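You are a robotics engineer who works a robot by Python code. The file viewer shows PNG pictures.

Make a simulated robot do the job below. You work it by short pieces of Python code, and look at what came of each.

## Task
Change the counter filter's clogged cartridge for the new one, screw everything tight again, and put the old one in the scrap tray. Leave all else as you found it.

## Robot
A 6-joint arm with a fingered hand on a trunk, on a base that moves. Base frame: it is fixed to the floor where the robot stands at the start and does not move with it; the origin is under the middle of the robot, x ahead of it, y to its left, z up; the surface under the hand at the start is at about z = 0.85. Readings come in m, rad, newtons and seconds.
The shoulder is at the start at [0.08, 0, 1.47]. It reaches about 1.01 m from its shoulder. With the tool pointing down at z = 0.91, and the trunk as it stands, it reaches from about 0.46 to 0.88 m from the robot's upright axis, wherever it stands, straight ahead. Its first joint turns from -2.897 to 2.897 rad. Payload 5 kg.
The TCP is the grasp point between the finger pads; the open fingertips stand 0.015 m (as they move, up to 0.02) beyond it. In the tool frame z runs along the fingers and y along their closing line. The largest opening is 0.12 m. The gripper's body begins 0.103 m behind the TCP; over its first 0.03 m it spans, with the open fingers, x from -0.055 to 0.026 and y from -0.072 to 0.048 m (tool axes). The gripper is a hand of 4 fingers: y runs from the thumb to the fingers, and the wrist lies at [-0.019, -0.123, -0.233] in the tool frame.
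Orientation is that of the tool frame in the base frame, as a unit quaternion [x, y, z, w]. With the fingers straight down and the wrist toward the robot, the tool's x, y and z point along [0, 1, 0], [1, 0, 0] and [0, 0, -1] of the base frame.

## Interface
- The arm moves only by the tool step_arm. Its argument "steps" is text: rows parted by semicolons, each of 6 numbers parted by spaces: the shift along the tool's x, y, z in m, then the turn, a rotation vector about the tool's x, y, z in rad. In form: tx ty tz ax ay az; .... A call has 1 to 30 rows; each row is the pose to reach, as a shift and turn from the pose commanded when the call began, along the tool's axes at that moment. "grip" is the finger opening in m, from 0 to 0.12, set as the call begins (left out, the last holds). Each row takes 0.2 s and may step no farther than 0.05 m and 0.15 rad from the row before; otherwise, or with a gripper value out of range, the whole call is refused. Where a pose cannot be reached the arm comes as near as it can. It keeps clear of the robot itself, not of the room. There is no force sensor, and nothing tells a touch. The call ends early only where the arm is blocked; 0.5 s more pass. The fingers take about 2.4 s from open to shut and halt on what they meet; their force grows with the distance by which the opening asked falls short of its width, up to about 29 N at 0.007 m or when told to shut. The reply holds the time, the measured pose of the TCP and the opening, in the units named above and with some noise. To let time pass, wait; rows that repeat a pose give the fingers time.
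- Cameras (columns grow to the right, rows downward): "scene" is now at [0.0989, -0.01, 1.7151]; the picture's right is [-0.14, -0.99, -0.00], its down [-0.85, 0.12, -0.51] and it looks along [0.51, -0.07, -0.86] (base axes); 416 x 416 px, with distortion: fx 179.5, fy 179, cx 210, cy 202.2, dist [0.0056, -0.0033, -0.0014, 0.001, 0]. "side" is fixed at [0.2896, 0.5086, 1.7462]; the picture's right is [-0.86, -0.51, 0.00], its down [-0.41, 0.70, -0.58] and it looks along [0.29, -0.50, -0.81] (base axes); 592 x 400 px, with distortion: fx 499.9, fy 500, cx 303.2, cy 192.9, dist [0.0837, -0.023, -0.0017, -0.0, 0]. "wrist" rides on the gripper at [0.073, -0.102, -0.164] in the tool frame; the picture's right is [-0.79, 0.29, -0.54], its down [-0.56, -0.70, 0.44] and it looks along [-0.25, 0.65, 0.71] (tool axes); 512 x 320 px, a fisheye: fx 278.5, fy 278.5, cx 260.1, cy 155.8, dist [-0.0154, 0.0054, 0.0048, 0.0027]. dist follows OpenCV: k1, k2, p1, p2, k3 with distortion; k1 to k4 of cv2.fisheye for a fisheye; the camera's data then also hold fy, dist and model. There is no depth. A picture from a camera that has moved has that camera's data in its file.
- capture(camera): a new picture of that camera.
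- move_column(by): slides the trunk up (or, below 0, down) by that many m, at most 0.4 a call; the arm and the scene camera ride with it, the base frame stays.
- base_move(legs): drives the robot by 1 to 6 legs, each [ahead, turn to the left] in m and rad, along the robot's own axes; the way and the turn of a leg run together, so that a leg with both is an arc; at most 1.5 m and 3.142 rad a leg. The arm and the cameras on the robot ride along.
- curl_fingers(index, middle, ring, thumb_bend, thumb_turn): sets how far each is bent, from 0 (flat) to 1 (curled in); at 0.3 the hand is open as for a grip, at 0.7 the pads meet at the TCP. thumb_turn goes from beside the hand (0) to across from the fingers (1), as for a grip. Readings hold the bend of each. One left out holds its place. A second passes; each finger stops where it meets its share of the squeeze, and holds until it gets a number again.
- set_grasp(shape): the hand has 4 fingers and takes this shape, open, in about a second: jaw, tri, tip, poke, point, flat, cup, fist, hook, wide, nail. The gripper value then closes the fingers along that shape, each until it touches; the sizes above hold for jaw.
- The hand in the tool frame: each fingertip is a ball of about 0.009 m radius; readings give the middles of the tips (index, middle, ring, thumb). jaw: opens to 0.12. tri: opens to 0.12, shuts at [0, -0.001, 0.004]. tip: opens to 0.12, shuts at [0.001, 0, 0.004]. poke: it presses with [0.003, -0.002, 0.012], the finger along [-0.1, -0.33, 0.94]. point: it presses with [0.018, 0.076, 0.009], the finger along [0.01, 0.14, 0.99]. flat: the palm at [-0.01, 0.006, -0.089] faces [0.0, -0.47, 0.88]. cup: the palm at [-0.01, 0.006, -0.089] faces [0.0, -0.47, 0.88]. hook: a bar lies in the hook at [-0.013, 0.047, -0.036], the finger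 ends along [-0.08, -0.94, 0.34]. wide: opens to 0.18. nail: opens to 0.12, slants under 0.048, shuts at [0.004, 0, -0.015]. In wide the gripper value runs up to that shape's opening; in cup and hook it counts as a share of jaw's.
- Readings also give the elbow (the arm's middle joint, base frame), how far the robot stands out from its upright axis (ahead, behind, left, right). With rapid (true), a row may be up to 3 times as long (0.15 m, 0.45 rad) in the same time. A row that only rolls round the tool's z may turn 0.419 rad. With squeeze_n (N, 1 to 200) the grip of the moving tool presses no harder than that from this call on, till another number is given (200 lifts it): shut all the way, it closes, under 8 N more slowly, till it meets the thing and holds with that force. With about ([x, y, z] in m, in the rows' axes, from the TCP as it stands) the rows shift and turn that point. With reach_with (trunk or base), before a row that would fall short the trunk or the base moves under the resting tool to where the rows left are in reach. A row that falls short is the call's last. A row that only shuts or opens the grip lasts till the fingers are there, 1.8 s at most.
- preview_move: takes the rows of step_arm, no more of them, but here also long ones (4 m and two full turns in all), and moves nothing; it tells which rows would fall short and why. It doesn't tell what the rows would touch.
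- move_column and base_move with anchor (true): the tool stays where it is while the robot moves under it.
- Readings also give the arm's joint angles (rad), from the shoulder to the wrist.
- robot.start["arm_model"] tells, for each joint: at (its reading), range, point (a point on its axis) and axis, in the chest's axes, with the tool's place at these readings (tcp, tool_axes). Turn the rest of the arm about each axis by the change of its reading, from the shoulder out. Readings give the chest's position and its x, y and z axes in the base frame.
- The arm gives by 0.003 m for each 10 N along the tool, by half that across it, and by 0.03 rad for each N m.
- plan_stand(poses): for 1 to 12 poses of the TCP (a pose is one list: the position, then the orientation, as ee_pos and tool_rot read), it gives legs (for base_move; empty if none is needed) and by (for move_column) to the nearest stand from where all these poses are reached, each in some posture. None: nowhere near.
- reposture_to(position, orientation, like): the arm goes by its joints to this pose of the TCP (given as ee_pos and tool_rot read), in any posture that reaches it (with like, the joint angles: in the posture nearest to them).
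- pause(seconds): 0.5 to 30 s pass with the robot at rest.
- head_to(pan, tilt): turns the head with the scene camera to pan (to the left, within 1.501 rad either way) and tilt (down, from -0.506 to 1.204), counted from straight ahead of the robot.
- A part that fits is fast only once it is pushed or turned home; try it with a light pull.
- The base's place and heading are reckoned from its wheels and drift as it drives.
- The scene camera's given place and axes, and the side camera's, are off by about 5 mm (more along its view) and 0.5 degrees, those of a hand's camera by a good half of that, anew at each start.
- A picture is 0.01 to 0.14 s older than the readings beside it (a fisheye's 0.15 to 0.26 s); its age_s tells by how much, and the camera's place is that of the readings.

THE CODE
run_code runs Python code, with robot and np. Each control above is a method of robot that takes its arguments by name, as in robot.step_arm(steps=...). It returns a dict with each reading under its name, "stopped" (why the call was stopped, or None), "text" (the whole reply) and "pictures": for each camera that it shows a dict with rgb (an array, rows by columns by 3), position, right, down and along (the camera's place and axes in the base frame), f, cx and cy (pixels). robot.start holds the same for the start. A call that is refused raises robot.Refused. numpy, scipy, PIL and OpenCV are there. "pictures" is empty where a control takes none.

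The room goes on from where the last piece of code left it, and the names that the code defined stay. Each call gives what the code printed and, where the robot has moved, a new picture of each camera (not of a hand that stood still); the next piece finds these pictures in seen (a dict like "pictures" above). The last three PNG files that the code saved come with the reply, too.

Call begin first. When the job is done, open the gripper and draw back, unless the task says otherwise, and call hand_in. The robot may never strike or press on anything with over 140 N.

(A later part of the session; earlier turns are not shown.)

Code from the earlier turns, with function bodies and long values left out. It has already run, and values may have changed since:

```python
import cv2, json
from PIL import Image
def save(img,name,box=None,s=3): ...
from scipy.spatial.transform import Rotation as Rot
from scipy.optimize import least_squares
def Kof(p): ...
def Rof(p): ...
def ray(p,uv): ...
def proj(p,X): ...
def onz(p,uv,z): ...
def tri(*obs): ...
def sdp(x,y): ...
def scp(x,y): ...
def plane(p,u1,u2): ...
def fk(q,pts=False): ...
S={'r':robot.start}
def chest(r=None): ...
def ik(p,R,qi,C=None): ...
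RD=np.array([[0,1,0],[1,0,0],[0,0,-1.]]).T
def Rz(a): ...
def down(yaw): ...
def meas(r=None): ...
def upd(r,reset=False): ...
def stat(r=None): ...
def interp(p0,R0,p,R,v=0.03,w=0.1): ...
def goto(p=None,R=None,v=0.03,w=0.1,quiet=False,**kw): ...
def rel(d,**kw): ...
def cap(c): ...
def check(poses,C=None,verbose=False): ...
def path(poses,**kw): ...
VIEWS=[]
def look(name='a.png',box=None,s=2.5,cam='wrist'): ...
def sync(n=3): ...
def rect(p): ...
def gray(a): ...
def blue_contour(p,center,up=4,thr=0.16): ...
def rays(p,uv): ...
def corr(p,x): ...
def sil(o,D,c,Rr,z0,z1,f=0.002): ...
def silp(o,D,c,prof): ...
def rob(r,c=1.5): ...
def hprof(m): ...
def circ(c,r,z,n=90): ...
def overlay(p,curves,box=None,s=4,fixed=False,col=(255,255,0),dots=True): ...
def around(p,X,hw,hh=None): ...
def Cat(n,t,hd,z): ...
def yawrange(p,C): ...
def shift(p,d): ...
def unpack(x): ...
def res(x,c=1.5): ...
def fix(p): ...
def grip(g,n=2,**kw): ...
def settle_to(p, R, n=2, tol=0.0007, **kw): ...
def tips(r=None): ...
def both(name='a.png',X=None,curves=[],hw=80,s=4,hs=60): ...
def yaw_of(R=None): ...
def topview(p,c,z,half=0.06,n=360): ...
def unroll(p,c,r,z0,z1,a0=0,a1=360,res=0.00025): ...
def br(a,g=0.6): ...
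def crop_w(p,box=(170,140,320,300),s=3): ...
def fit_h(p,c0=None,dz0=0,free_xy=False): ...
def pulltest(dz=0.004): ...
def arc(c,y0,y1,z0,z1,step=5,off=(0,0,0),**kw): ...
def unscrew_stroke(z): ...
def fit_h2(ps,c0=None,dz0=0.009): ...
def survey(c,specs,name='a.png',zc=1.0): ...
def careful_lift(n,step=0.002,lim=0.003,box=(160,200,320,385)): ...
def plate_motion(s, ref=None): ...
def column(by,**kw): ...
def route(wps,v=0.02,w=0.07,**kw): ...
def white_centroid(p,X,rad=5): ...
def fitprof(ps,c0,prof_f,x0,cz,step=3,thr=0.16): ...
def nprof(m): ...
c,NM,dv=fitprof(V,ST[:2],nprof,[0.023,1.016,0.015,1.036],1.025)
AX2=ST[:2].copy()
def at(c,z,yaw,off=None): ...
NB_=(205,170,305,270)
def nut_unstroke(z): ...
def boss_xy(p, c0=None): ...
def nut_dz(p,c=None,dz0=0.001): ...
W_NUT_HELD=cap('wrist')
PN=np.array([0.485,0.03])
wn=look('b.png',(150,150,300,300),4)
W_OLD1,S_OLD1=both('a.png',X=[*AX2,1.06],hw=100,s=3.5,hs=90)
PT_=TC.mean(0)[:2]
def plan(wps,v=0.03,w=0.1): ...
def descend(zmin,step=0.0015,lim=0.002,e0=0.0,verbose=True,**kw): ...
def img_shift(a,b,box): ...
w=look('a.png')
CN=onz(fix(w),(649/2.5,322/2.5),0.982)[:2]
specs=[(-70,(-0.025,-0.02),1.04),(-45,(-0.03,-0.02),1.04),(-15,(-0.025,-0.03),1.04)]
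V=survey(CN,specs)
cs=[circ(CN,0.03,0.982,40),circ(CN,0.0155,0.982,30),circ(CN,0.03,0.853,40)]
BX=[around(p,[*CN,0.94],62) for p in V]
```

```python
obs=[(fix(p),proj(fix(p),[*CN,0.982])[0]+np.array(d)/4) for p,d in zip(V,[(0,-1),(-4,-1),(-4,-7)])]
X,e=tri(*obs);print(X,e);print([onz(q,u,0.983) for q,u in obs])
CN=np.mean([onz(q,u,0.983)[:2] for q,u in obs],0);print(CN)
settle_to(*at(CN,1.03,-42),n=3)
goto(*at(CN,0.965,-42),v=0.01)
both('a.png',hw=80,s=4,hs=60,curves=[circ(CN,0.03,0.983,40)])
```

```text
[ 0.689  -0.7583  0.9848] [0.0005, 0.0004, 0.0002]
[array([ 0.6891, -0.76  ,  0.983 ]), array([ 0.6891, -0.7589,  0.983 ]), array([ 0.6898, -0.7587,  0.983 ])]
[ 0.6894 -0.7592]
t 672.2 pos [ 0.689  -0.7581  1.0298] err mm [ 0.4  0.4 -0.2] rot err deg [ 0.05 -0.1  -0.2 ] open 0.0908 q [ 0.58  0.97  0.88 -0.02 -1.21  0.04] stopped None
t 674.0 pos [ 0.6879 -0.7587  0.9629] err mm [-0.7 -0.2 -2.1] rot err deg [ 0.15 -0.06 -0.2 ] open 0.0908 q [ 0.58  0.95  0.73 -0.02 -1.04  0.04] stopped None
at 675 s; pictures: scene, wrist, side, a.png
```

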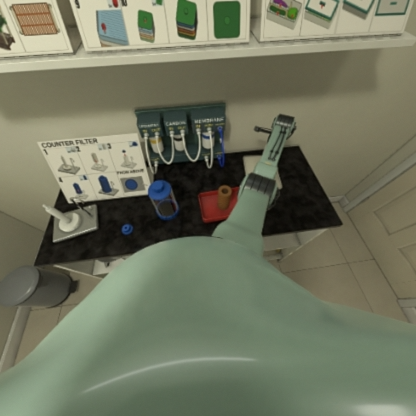

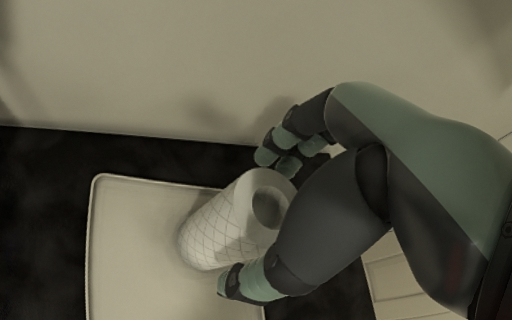

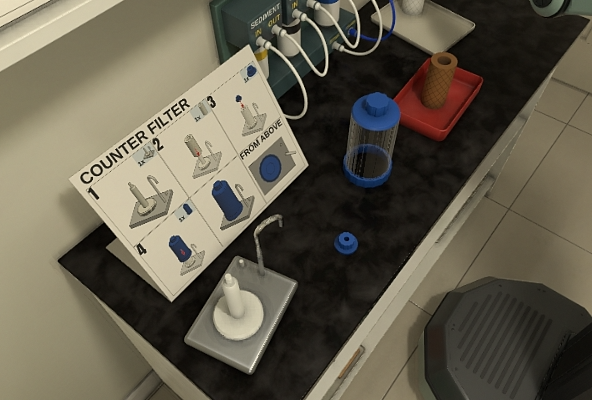

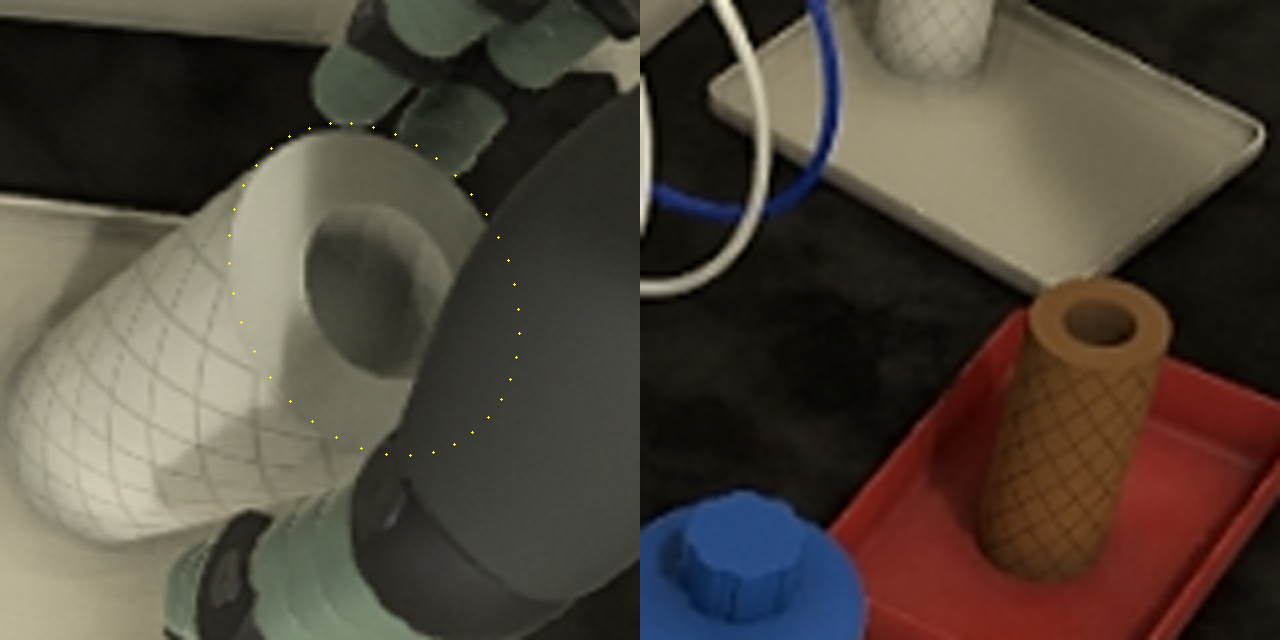

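```python
grip(0.064,1,squeeze_n=6)
grip(0.047,2,squeeze_n=6);upd(robot.pause(seconds=0.5));stat()
grip(0.047,2,squeeze_n=14);upd(robot.pause(seconds=0.5));stat();print(S['r']['fingertips'])
rel([0,0,0.01],v=0.003);rel([0,0,0.05],v=0.01)
upd(robot.pause(seconds=0.5));WN=cap('wrist')
bx=(160,150,310,290)
A=crop_w(W_OLD1,bx,4.5);B=crop_w(WN,bx,4.5)
Image.fromarray(np.hstack([A,B])).save('a.png')
```

```text
t 678.2 pos [ 0.6877 -0.7586  0.963 ] err mm [-0.9 -0.1 -2. ] rot err deg [ 0.05 -0.1  -0.2 ] open 0.0529 q [ 0.58  0.95  0.74 -0.02 -1.04  0.04] stopped None
t 679.3 pos [ 0.6879 -0.7587  0.9631] err mm [-0.7 -0.2 -1.9] rot err deg [ 0.05 -0.1  -0.2 ] open 0.0521 q [ 0.58  0.95  0.74 -0.02 -1.04  0.04] stopped None
[[0.011, 0.0351, 0.0051], [-0.0115, 0.0339, 0.004], [-0.0329, -0.0051, -0.0772], [-0.0001, -0.0355, 0.0029]]
t 680.6 pos [ 0.6888 -0.7581  0.9745] err mm [ 0.2  0.4 -0.5] rot err deg [ 0.05 -0.1  -0.2 ] open 0.0521 q [ 0.58  0.95  0.77 -0.02 -1.07  0.04] stopped None
t 682.0 pos [ 0.6892 -0.7574  1.0254] err mm [0.6 1.1 0.4] rot err deg [ 0.05 -0.1  -0.2 ] open 0.0521 q [ 0.58  0.97  0.87 -0.02 -1.2   0.04] stopped None
at 683 s; pictures: scene, wrist, side, a.png
```

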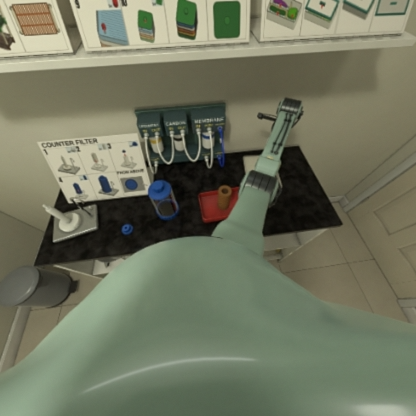

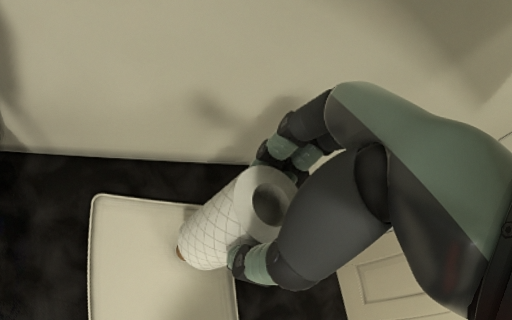

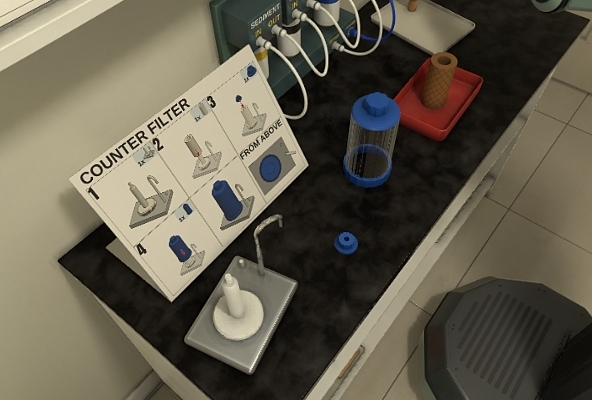

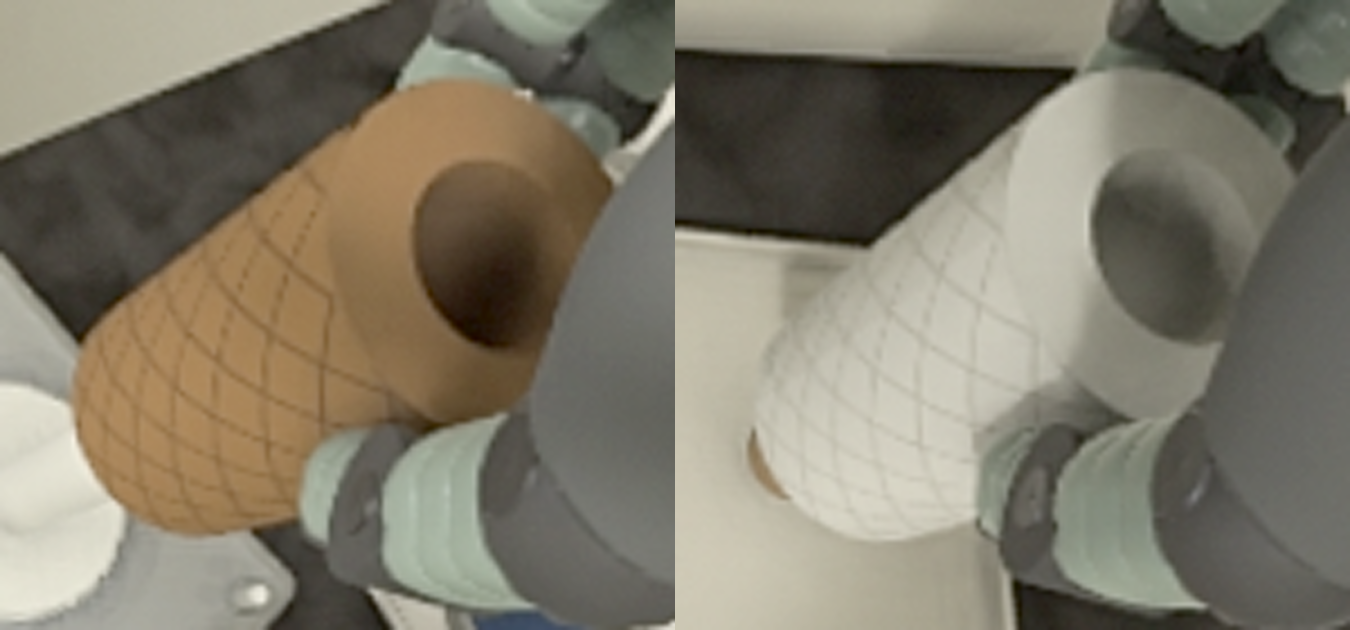

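```python
goto(*at(CN,1.14,-42),v=0.01)
w=look('a.png',(100,130,330,320),4)
sc_=cap('scene');save(sc_['rgb'],'b.png',(220,90,330,210),8)
```

```text
t 685.3 pos [ 0.6882 -0.7578  1.1383] err mm [-0.4  0.7 -1.7] rot err deg [ 0.05 -0.1  -0.2 ] open 0.0521 q [ 0.58  1.08  0.98 -0.02 -1.42  0.04] stopped None
at 686 s; pictures: scene, wrist, side, a.png, b.png
```

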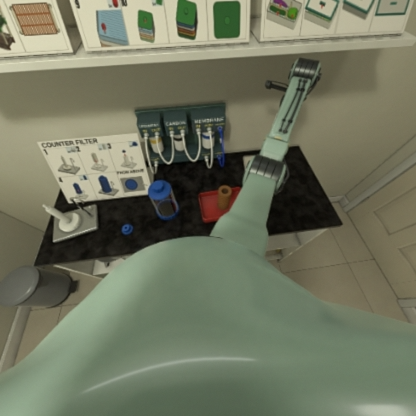

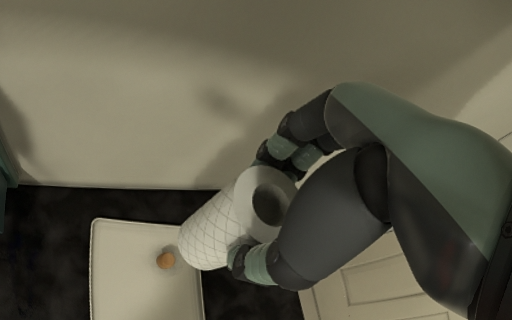

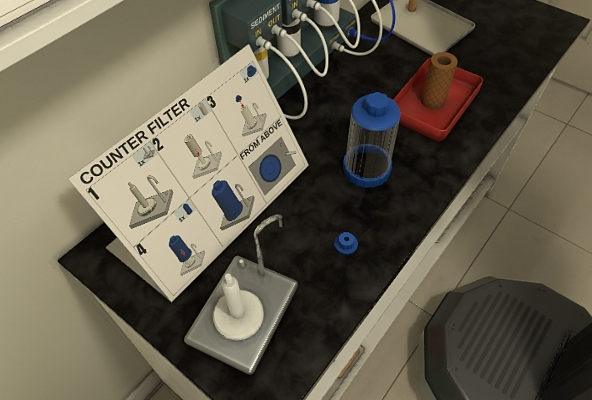

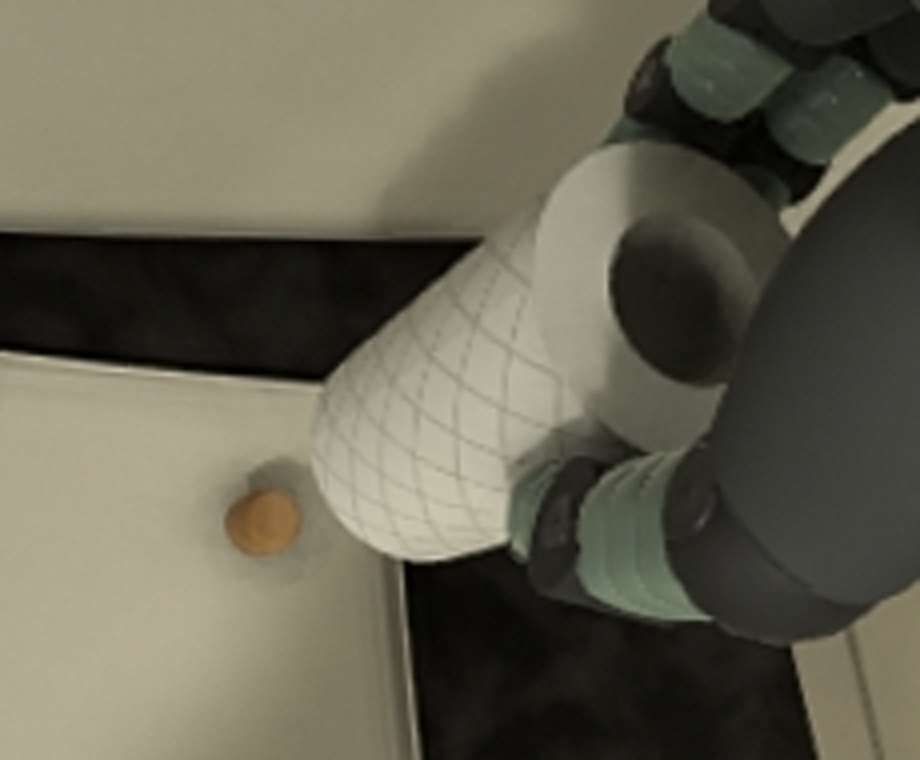

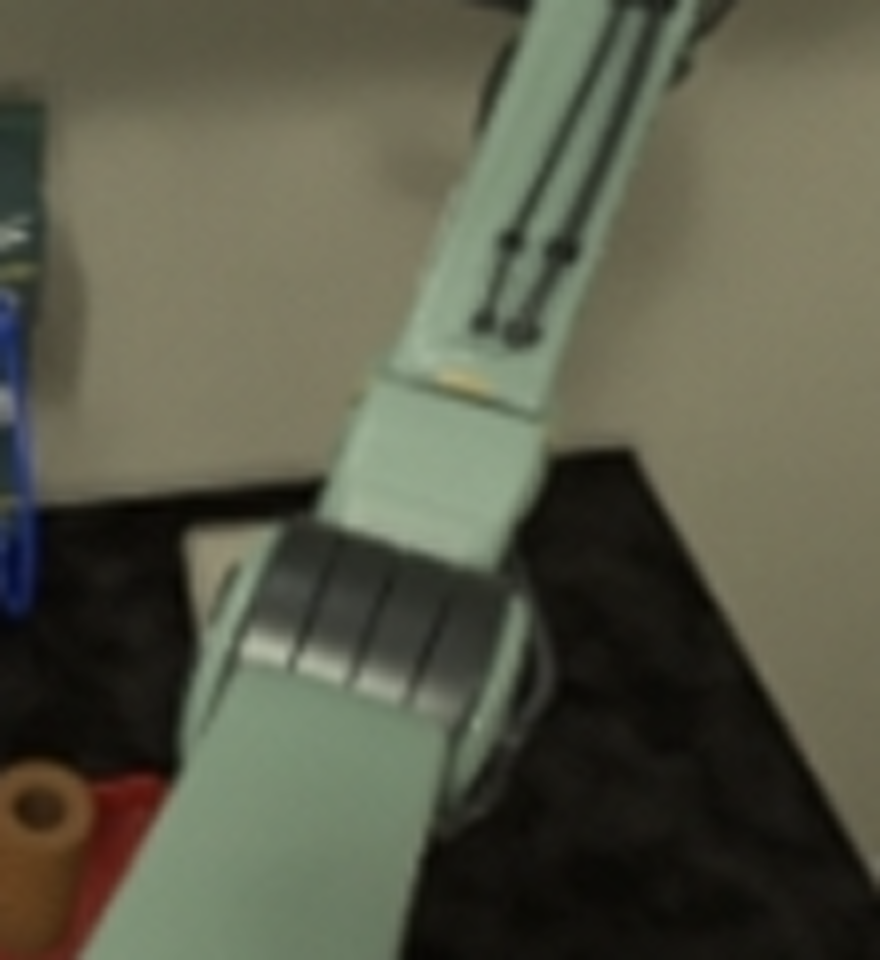

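```python
route([([0.66,-0.74,1.115],-42),([0.54,-0.62,1.125],-38)],v=0.015)
column(0.145,anchor=True)
zz=1.21
route([([0.52,-0.50,1.17],-25),([0.54,-0.37,1.20],-15),([0.56,-0.25,zz],0),([0.57,-0.05,zz],15),([0.57,0.15,zz],25),at(AX2,zz,25)],v=0.02)
column(-0.06,anchor=True)
settle_to(*at(AX2,1.18,25),n=3)
WN1,SN1=both('a.png',X=[*AX2,1.06],hw=100,s=3.5,hs=90)
```

```text
t 689.3 pos [ 0.5406 -0.619   1.125 ] err mm [0.6 1.  0. ] rot err deg [-0.41 -0.2  -0.41] open 0.052 q [ 0.57  0.63  1.92  0.01 -1.9  -0.02] stopped None
column None [-0.0278, -0.2343, 1.5454] [0.5405, -0.6189, 1.1249] 0.0513
t 702.9 pos [0.5738 0.2713 1.2106] err mm [-3.2 -1.5  0.6] rot err deg [0.16 0.04 0.  ] open 0.0515 q [-0.93  0.77  1.42 -0.22 -1.57  0.31] stopped None
column None [-0.0281, -0.2323, 1.4855] [0.574, 0.2715, 1.2103] 0.0513
t 708.1 pos [0.5758 0.273  1.1794] err mm [-1.2  0.2 -0.6] rot err deg [-0.04  0.16 -0.25] open 0.0513 q [-0.93  0.81  1.42 -0.22 -1.63  0.3 ] stopped None
at 709 s; pictures: scene, wrist, side, a.png
```

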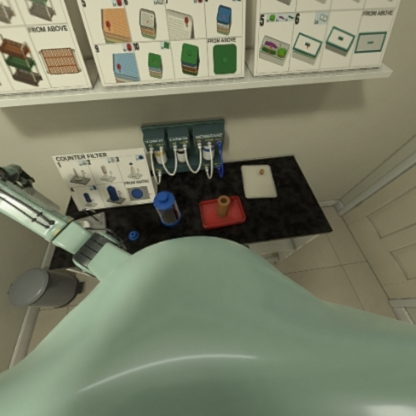

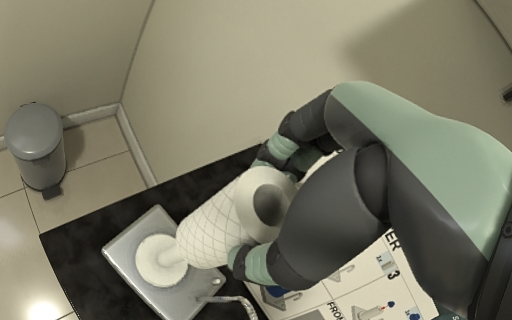

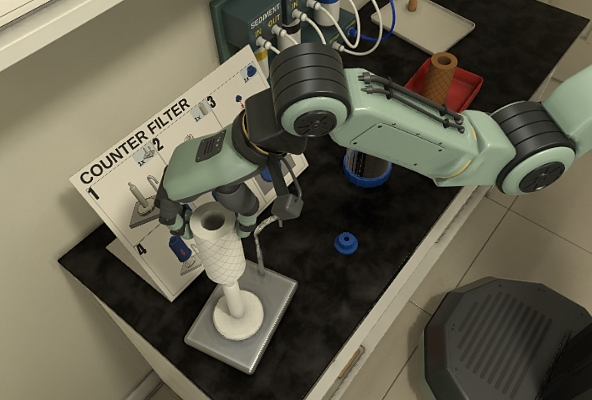

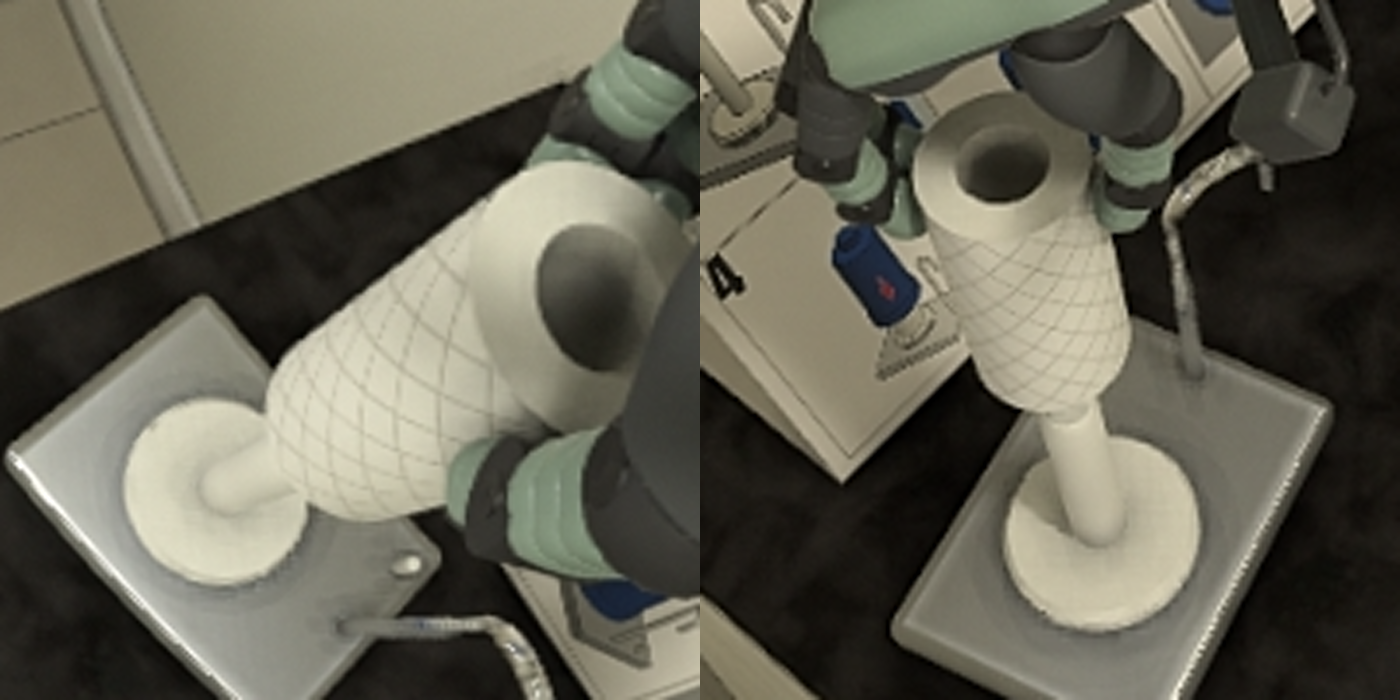

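```python
c=AX2+[0.0008,0]
ims=[]
goto(*at(c,1.14,25),v=0.008)
for z in (1.134,1.130,1.126,1.122,1.118,1.11,1.10,1.08,1.06,1.04,1.02,1.006):
    goto(*at(c,z,25),v=0.004)
    if z in (1.134,1.118,1.06,1.006): ims.append(overlay(cap('side'),[],(175,190,305,360),2.8))
    if meas()[0][2]-z>0.0028 or S['r']['opening']<0.049: print('STOP');ims.append(overlay(cap('side'),[],(175,190,305,360),2.8));break
Image.fromarray(np.hstack(ims)).save('a.png')
print(plate_motion(cap('side')))
```

```text
t 710.1 pos [0.5762 0.2731 1.1397] err mm [-1.6  0.3 -0.3] rot err deg [-0.13  0.22 -0.25] open 0.0513 q [-0.93  0.76  1.39 -0.22 -1.55  0.31] stopped None
t 711.0 pos [0.5771 0.2729 1.1347] err mm [-0.7  0.1  0.7] rot err deg [-0.04  0.16 -0.25] open 0.051 q [-0.93  0.76  1.39 -0.22 -1.54  0.32] stopped None
t 711.7 pos [0.5772 0.2715 1.1311] err mm [-0.6 -1.3  1.1] rot err deg [-0.04  0.16 -0.25] open 0.051 q [-0.93  0.75  1.38 -0.22 -1.53  0.32] stopped None
t 712.6 pos [0.576  0.2724 1.1261] err mm [-1.8 -0.4  0.1] rot err deg [-0.13  0.22 -0.25] open 0.0497 q [-0.93  0.75  1.38 -0.22 -1.52  0.32] stopped None
t 713.3 pos [0.5764 0.2729 1.1213] err mm [-1.4  0.1 -0.7] rot err deg [-0.13  0.22 -0.25] open 0.0509 q [-0.93  0.74  1.38 -0.22 -1.51  0.32] stopped None
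t 714.0 pos [0.5773 0.2741 1.1175] err mm [-0.5  1.3 -0.5] rot err deg [-0.04  0.16 -0.25] open 0.0506 q [-0.93  0.74  1.37 -0.22 -1.5   0.32] stopped None
t 714.9 pos [0.576  0.272  1.1093] err mm [-1.8 -0.8 -0.7] rot err deg [-0.13  0.22 -0.25] open 0.0506 q [-0.93  0.73  1.36 -0.22 -1.49  0.33] stopped None
t 715.9 pos [0.5769 0.2732 1.0999] err mm [-0.9  0.4 -0.1] rot err deg [-0.04  0.16 -0.25] open 0.0506 q [-0.93  0.72  1.35 -0.23 -1.46  0.33] stopped None
t 717.4 pos [0.5778 0.272  1.0801] err mm [-0.  -0.8  0.1] rot err deg [-0.13  0.22 -0.25] open 0.0506 q [-0.93  0.7   1.32 -0.23 -1.42  0.34] stopped None
t 719.1 pos [0.577  0.2731 1.0594] err mm [-0.8  0.3 -0.6] rot err deg [-0.13  0.22 -0.25] open 0.0506 q [-0.93  0.68  1.3  -0.23 -1.38  0.35] stopped None
t 720.6 pos [0.5762 0.2719 1.0391] err mm [-1.6 -0.9 -0.9] rot err deg [-0.13  0.22 -0.25] open 0.0506 q [-0.93  0.67  1.26 -0.23 -1.33  0.36] stopped None
t 722.0 pos [0.5754 0.2727 1.0201] err mm [-2.4 -0.1  0.1] rot err deg [-0.04  0.16 -0.25] open 0.0506 q [-0.93  0.65  1.23 -0.23 -1.28  0.38] stopped None
t 723.2 pos [0.5767 0.2719 1.0059] err mm [-1.1 -0.9 -0.1] rot err deg [-0.13  0.22 -0.25] open 0.0506 q [-0.93  0.65  1.2  -0.24 -1.25  0.39] stopped None
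[-0.2  0.1 -0.1]
at 723 s; pictures: scene, wrist, side, a.png
```

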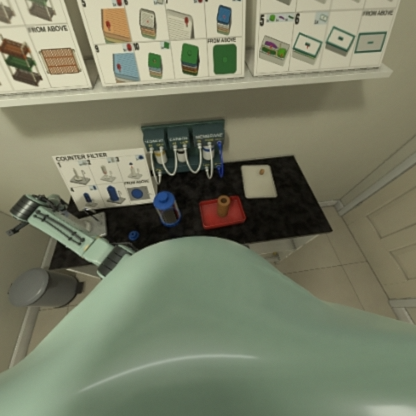

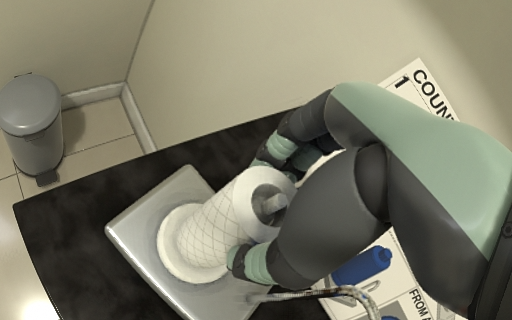

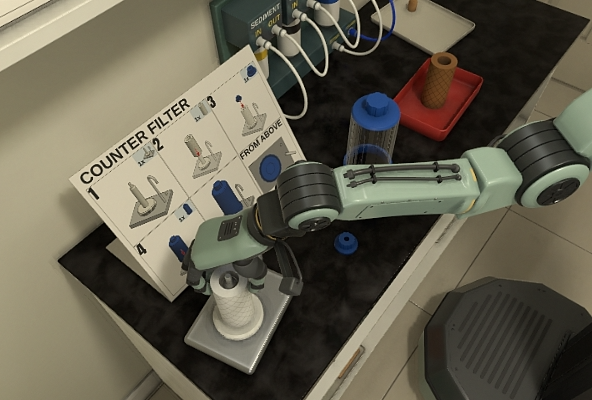

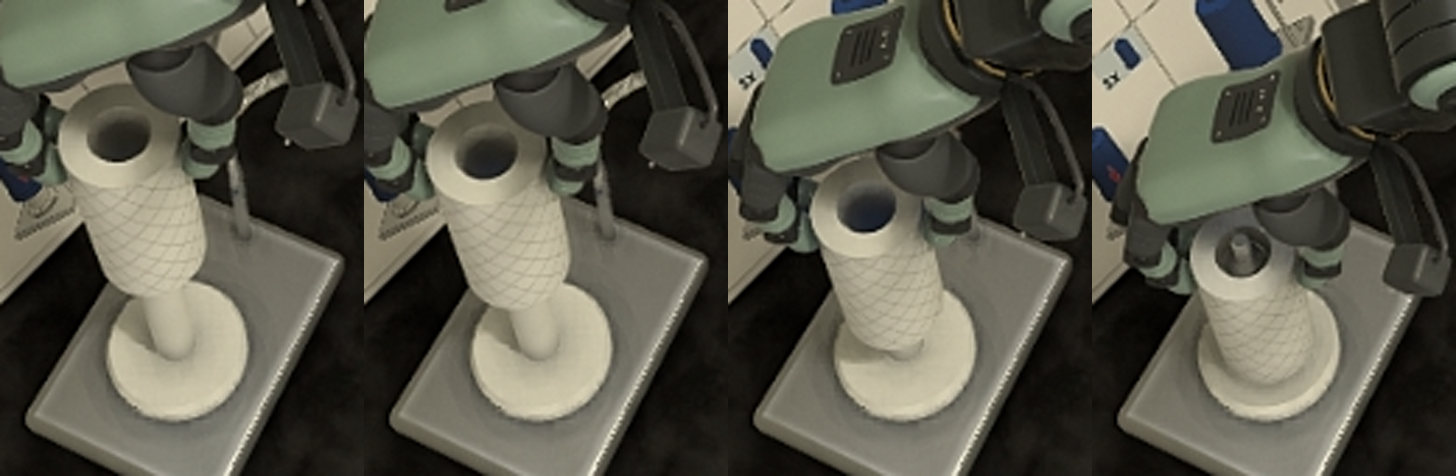

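```python
ok=descend(0.989,step=0.0015,lim=0.0025);stat()
assert ok
rel([0,0,0.002],v=0.002,quiet=True)
grip(0.085,1);upd(robot.pause(seconds=0.5))
goto(*at(AX2,1.075,25),v=0.012)
V=survey(AX2,[(20,(-0.02,0.01),1.075),(70,(-0.03,-0.01),1.075),(45,(-0.035,-0.04),1.08)])
obs=[(fix(p),white_centroid(p,[*AX2,1.0361],5)) for p in V]
cs=[circ(AX2,0.0295,1.016,40),circ(AX2,0.0155,1.016,30),circ(AX2,0.004,1.0361,12),circ(AX2,0.0295,0.886,40)]
Image.fromarray(np.hstack([overlay(p,cs,around(p,[*AX2,0.98],62),4) for p in V])).save('a.png')
```

```text
contact [(1.0055, 1.0), (1.004, 1.0), (1.0022, 0.7), (0.9986, -1.4), (0.998, -0.5), (0.9977, 0.7), (0.9975, 2.0), (0.9974, 3.4)]
t 727.6 pos [0.577  0.271  0.9974] err mm [-0.8 -1.8  3.4] rot err deg [-0.1   0.06 -0.09] open 0.0506 q [-0.93  0.64  1.18 -0.24 -1.22  0.39] stopped None
t 732.3 pos [0.5753 0.2713 1.0756] err mm [-1.7 -1.5  0.6] rot err deg [-0.04  0.16 -0.25] open 0.0858 q [-0.93  0.69  1.32 -0.23 -1.41  0.35] stopped None
at 739 s; pictures: scene, wrist, side, a.png
```

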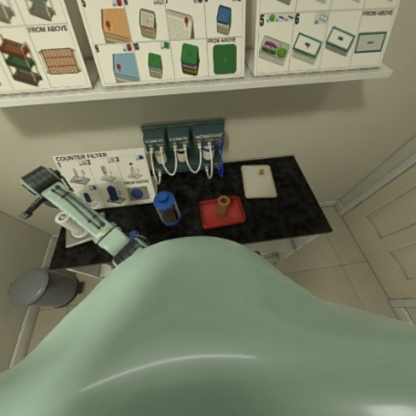

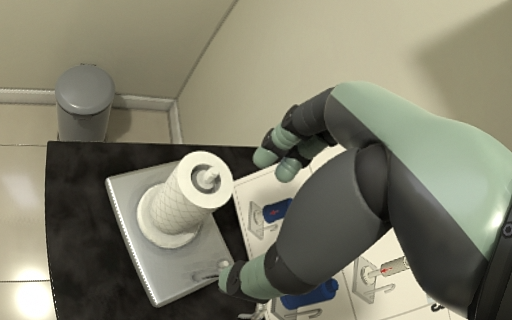

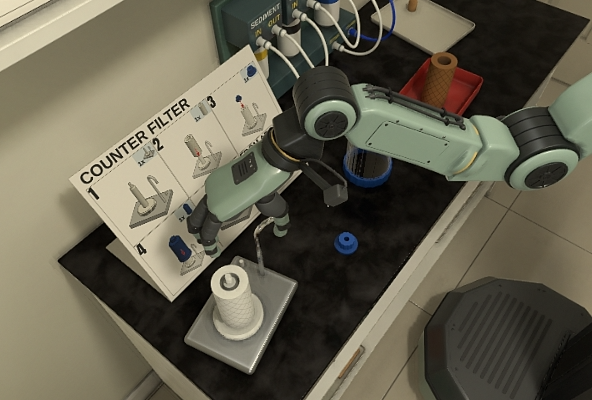

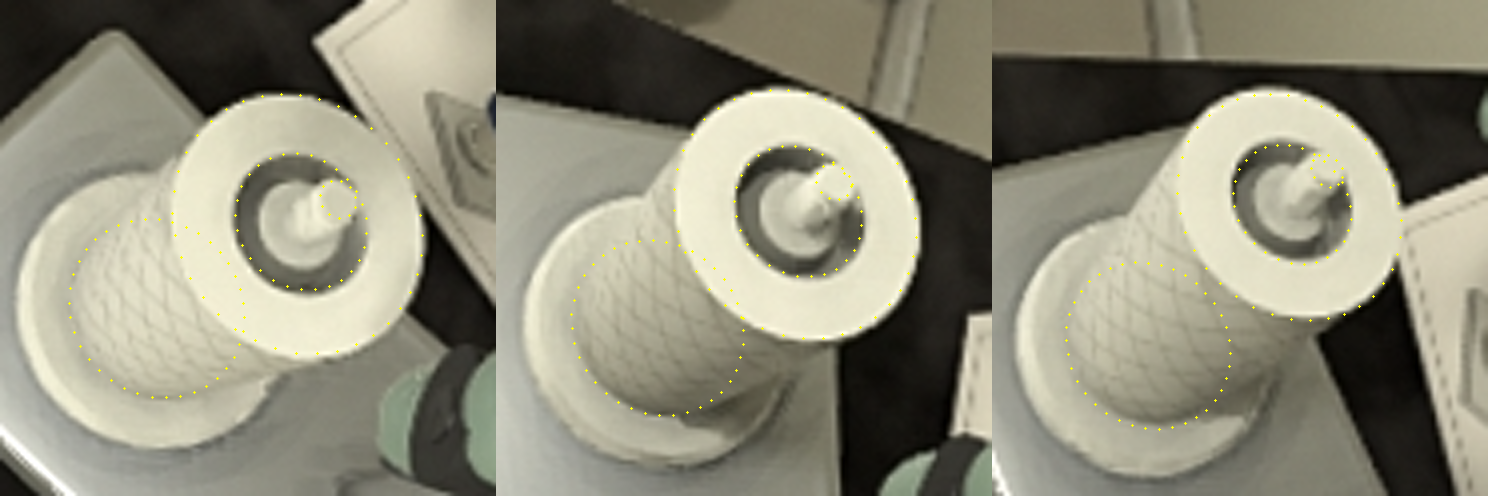

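```python
route([at([0.51,0.14],1.085,30),at(PN,1.03,25)],v=0.025)
grip(0.05,1)
goto(*at(PN,0.92,25),v=0.02,quiet=True)
def fit_nut(ps,c0,zb):
    # zb: height of the nut's underside
    Q=[fix(p) for p in ps];dz=zb-1.0165
    D=[rays(p,blue_contour(p,[*c0,zb+0.01],thr=0.14)[::2])@Rof(q).T for p,q in zip(ps,Q)]
    s=least_squares(lambda x: np.concatenate([rob(silp(q['position'],d,x,nprof(NM+np.array([0,dz,0,dz])))/0.0004,1.0) for q,d in zip(Q,D)]),c0,x_scale=0.001)
    return s.x
upd(robot.pause(seconds=0.6));w1=cap('wrist');print(fit_nut([w1],PN,0.85),fit_nut([wn],PN,0.85),fit_nut([cap('side')],PN,0.85))
c=(fit_nut([w1],PN,0.85)+fit_nut([wn],PN,0.85))/2
settle_to(*at(c,0.895,25),n=3)
goto(*at(c,0.8697,25),v=0.005)
upd(robot.pause(seconds=0.6));w2=cap('wrist')
Image.fromarray(np.hstack([crop_w(W_NUT_HELD,NB_,6),crop_w(w2,NB_,6)])).save('a.png')
```

```text
t 741.9 pos [0.4839 0.0293 1.0301] err mm [-0.2 -0.3  0.1] rot err deg [ 0.33 -0.34  0.16] open 0.0858 q [-0.67  0.13  2.09 -0.07 -1.57  0.09] stopped None
[0.4842 0.0306] [0.4855 0.0306] [0.4851 0.0296]
t 749.4 pos [0.4825 0.0292 0.8928] err mm [-1.4 -0.9 -2.2] rot err deg [-0.12 -0.19 -0.25] open 0.0497 q [-0.68  0.02  1.8  -0.08 -1.18  0.13] stopped None
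t 751.1 pos [0.483  0.0299 0.8689] err mm [-0.9 -0.2 -0.8] rot err deg [-0.16 -0.04 -0.25] open 0.0497 q [-0.68  0.02  1.74 -0.09 -1.11  0.14] stopped None
at 752 s; pictures: scene, wrist, side, a.png
```

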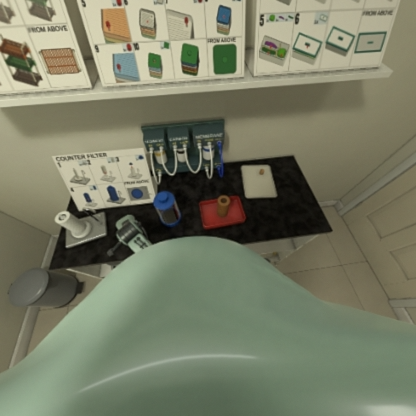

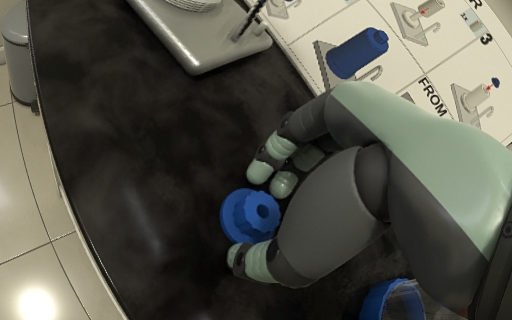

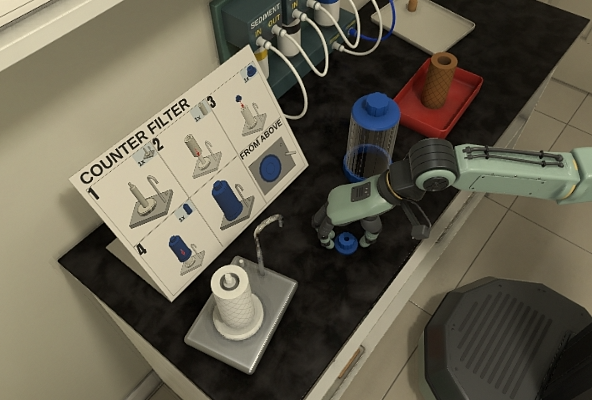

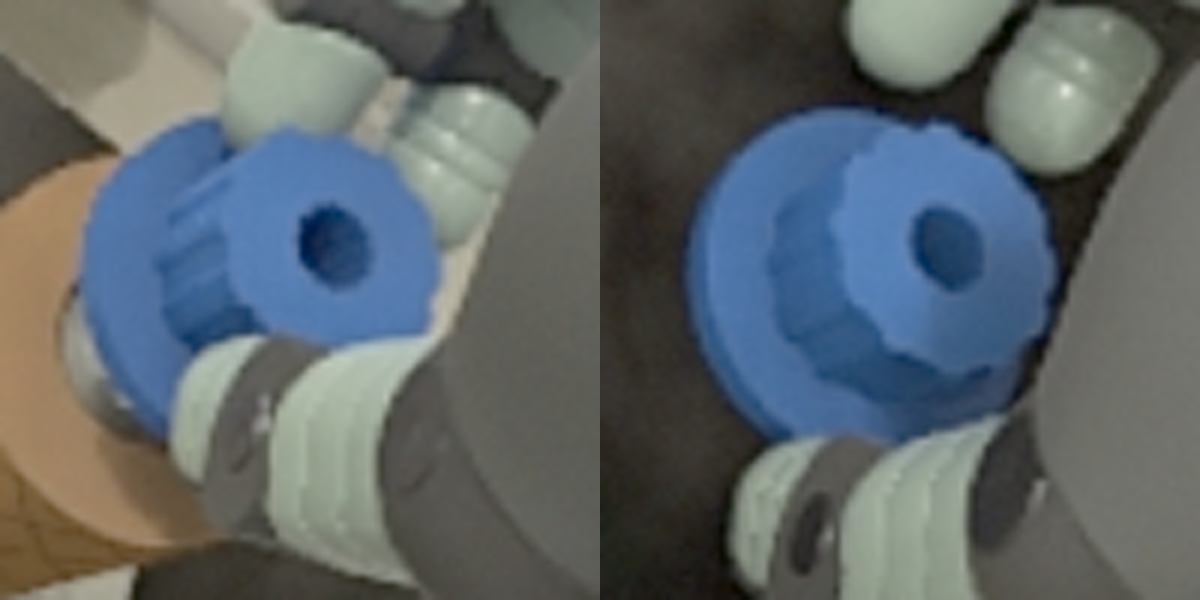

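```python
rel([0.0004,0,0.0012],v=0.002)
grip(0.034,1,squeeze_n=6)
grip(0.016,2,squeeze_n=6);upd(robot.pause(seconds=0.5));stat()
grip(0.016,2,squeeze_n=14);upd(robot.pause(seconds=0.5));stat();print(S['r']['fingertips'])
w3=cap('wrist')
rel([0,0,0.016],v=0.004);rel([0,0,0.03],v=0.01)
upd(robot.pause(seconds=0.6));w4=cap('wrist')
Image.fromarray(np.hstack([crop_w(W_NUT_HELD,NB_,5),crop_w(w3,NB_,5),crop_w(w4,NB_,5)])).save('a.png')
```

```text
t 752.1 pos [0.4827 0.0304 0.8721] err mm [-1.6  0.3  1.2] rot err deg [-0.12 -0.19 -0.25] open 0.0497 q [-0.68  0.02  1.74 -0.09 -1.12  0.14] stopped None
t 755.3 pos [0.4827 0.0304 0.8718] err mm [-1.6  0.3  0.9] rot err deg [-0.12 -0.19 -0.25] open 0.0251 q [-0.68  0.02  1.74 -0.09 -1.12  0.14] stopped None
t 756.6 pos [0.4827 0.0304 0.8718] err mm [-1.6  0.3  0.9] rot err deg [-0.12 -0.19 -0.25] open 0.0225 q [-0.68  0.02  1.74 -0.09 -1.12  0.14] stopped None
[[0.0122, 0.0186, 0.005], [-0.0112, 0.0212, 0.0048], [-0.0334, -0.0038, -0.0777], [-0.0013, -0.021, 0.0027]]
t 758.0 pos [0.484  0.0307 0.8865] err mm [-0.3  0.6 -0.4] rot err deg [-0.12 -0.19 -0.25] open 0.0225 q [-0.68  0.02  1.78 -0.08 -1.16  0.13] stopped None
t 759.1 pos [0.4834 0.0291 0.9168] err mm [-0.9 -1.  -0.1] rot err deg [ 0.03  0.25 -0.25] open 0.0226 q [-0.67  0.04  1.86 -0.07 -1.25  0.12] stopped None
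at 760 s; pictures: scene, wrist, side, a.png
```

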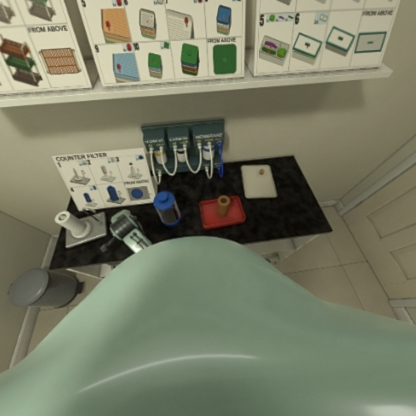

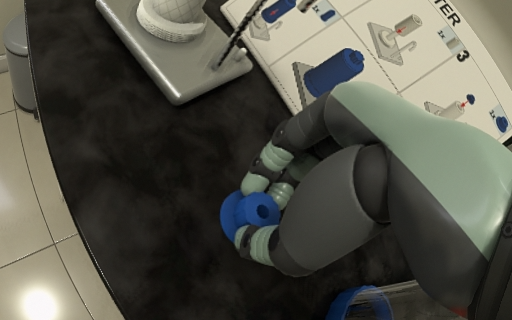

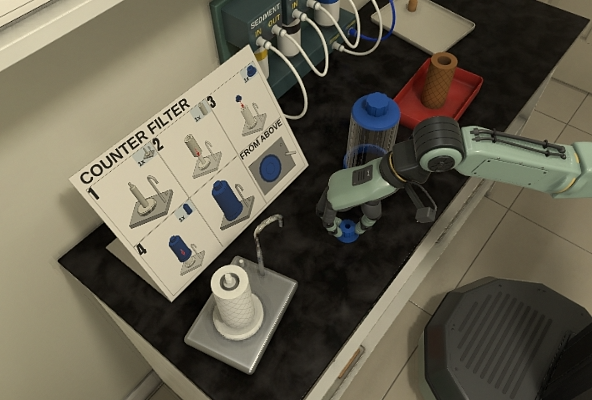

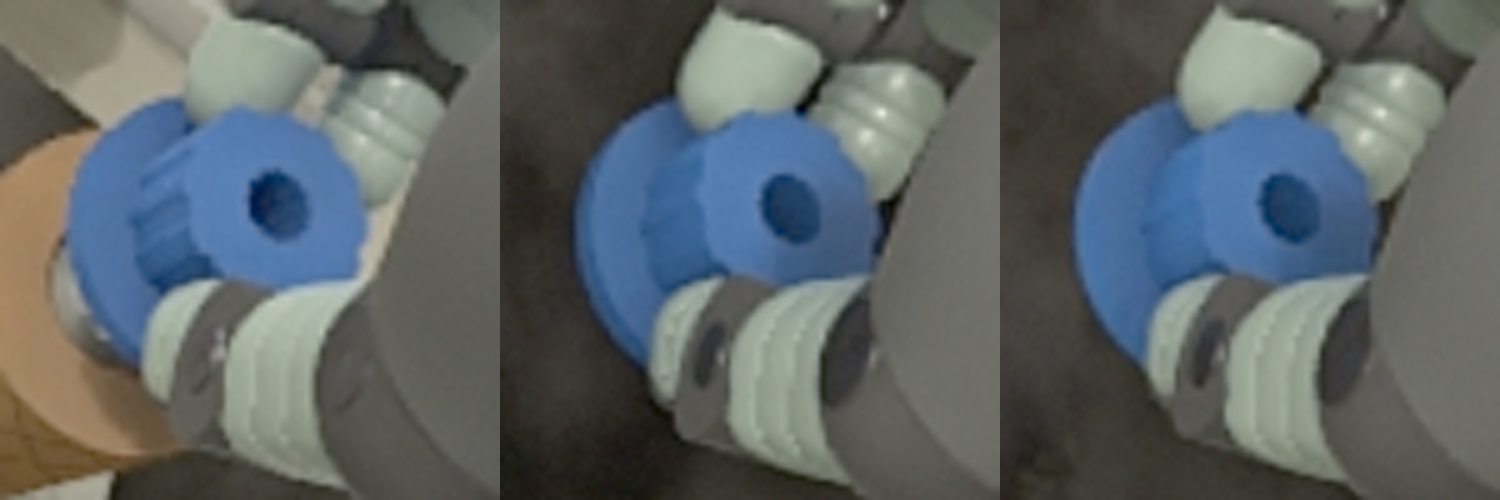

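```python
CAMT=np.mean([w['ee'][1].T@(fix(w)['position']-w['ee'][0]) for w in VIEWS],0)
CAMR=Rot.from_matrix([w['ee'][1].T@Rof(fix(w)) for w in VIEWS]).mean().as_matrix()
print(CAMT)
def asif(w,p,R):
    # picture with the camera pose (already corrected) that belongs to tool pose p,R
    q=dict(w);q['position']=p+R@CAMT;M_=R@CAMR;q['right'],q['down'],q['along']=M_.T;return q
def nut_in_tool(w,depth):
    p=np.array([0,0,1.0]);R=RD;q=asif(w,p,R);zb=1.0-depth;dz=zb-1.0165
    D=rays(w,blue_contour(w,None,thr=0.14,uv=(245,215))[::2])@Rof(q).T
    s=least_squares(lambda x: rob(silp(q['position'],D,x,nprof(NM+np.array([0,dz,0,dz])))/0.0004,1.0),[0,0],x_scale=0.001)
    return (R.T@np.array([*s.x,0]))[:2]
_bc=blue_contour
def blue_contour(p,center,up=4,thr=0.16,uv=None):
    a=cv2.resize(p['rgb'],None,fx=up,fy=up,interpolation=cv2.INTER_CUBIC).astype(np.float32)
    m=(((a[...,2]-a[...,0])>22)&((a[...,2]-a[...,0])/(a.sum(2)+20)>thr)).astype(np.uint8)
    cs,_=cv2.findContours(m,cv2.RETR_EXTERNAL,cv2.CHAIN_APPROX_NONE)
    u=(proj(p,center)[0] if uv is None else np.array(uv))*up
    c=max(cs,key=lambda c:cv2.pointPolygonTest(c,(float(u[0]),float(u[1])),True))
    return (c[:,0].astype(float)+.5)/up-.5
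print('old',nut_in_tool(W_NUT_HELD,0.0197),'new',nut_in_tool(w4,0.0197),nut_in_tool(w4,0.021))
route([at(PN,1.03,25),at([0.50,0.14],1.10,30),at(AX2,1.105,45),at(AX2,1.105,85)],v=0.02)
settle_to(*at(AX2,1.098,85),n=3)
w,s_=both('a.png',X=[*AX2,1.05],hw=55,s=6.5,hs=35,curves=[circ(AX2,0.004,1.0361,12)])
```

```text
[ 0.0729 -0.0996 -0.1649]
old [0.0001 0.0028] new [-0.0004  0.0029] [-0.0008  0.0036]
t 766.8 pos [0.5776 0.2719 1.104 ] err mm [-0.2 -0.3 -1. ] rot err deg [-0.1   0.35 -0.16] open 0.0226 q [-0.75  0.86  1.09  0.48 -1.5  -0.78] stopped None
t 771.0 pos [0.5774 0.2703 1.0978] err mm [-0.4 -1.9 -0.2] rot err deg [0.01 0.23 0.3 ] open 0.0226 q [-0.75  0.85  1.09  0.48 -1.49 -0.78] stopped None
at 772 s; pictures: scene, wrist, side, a.png
```

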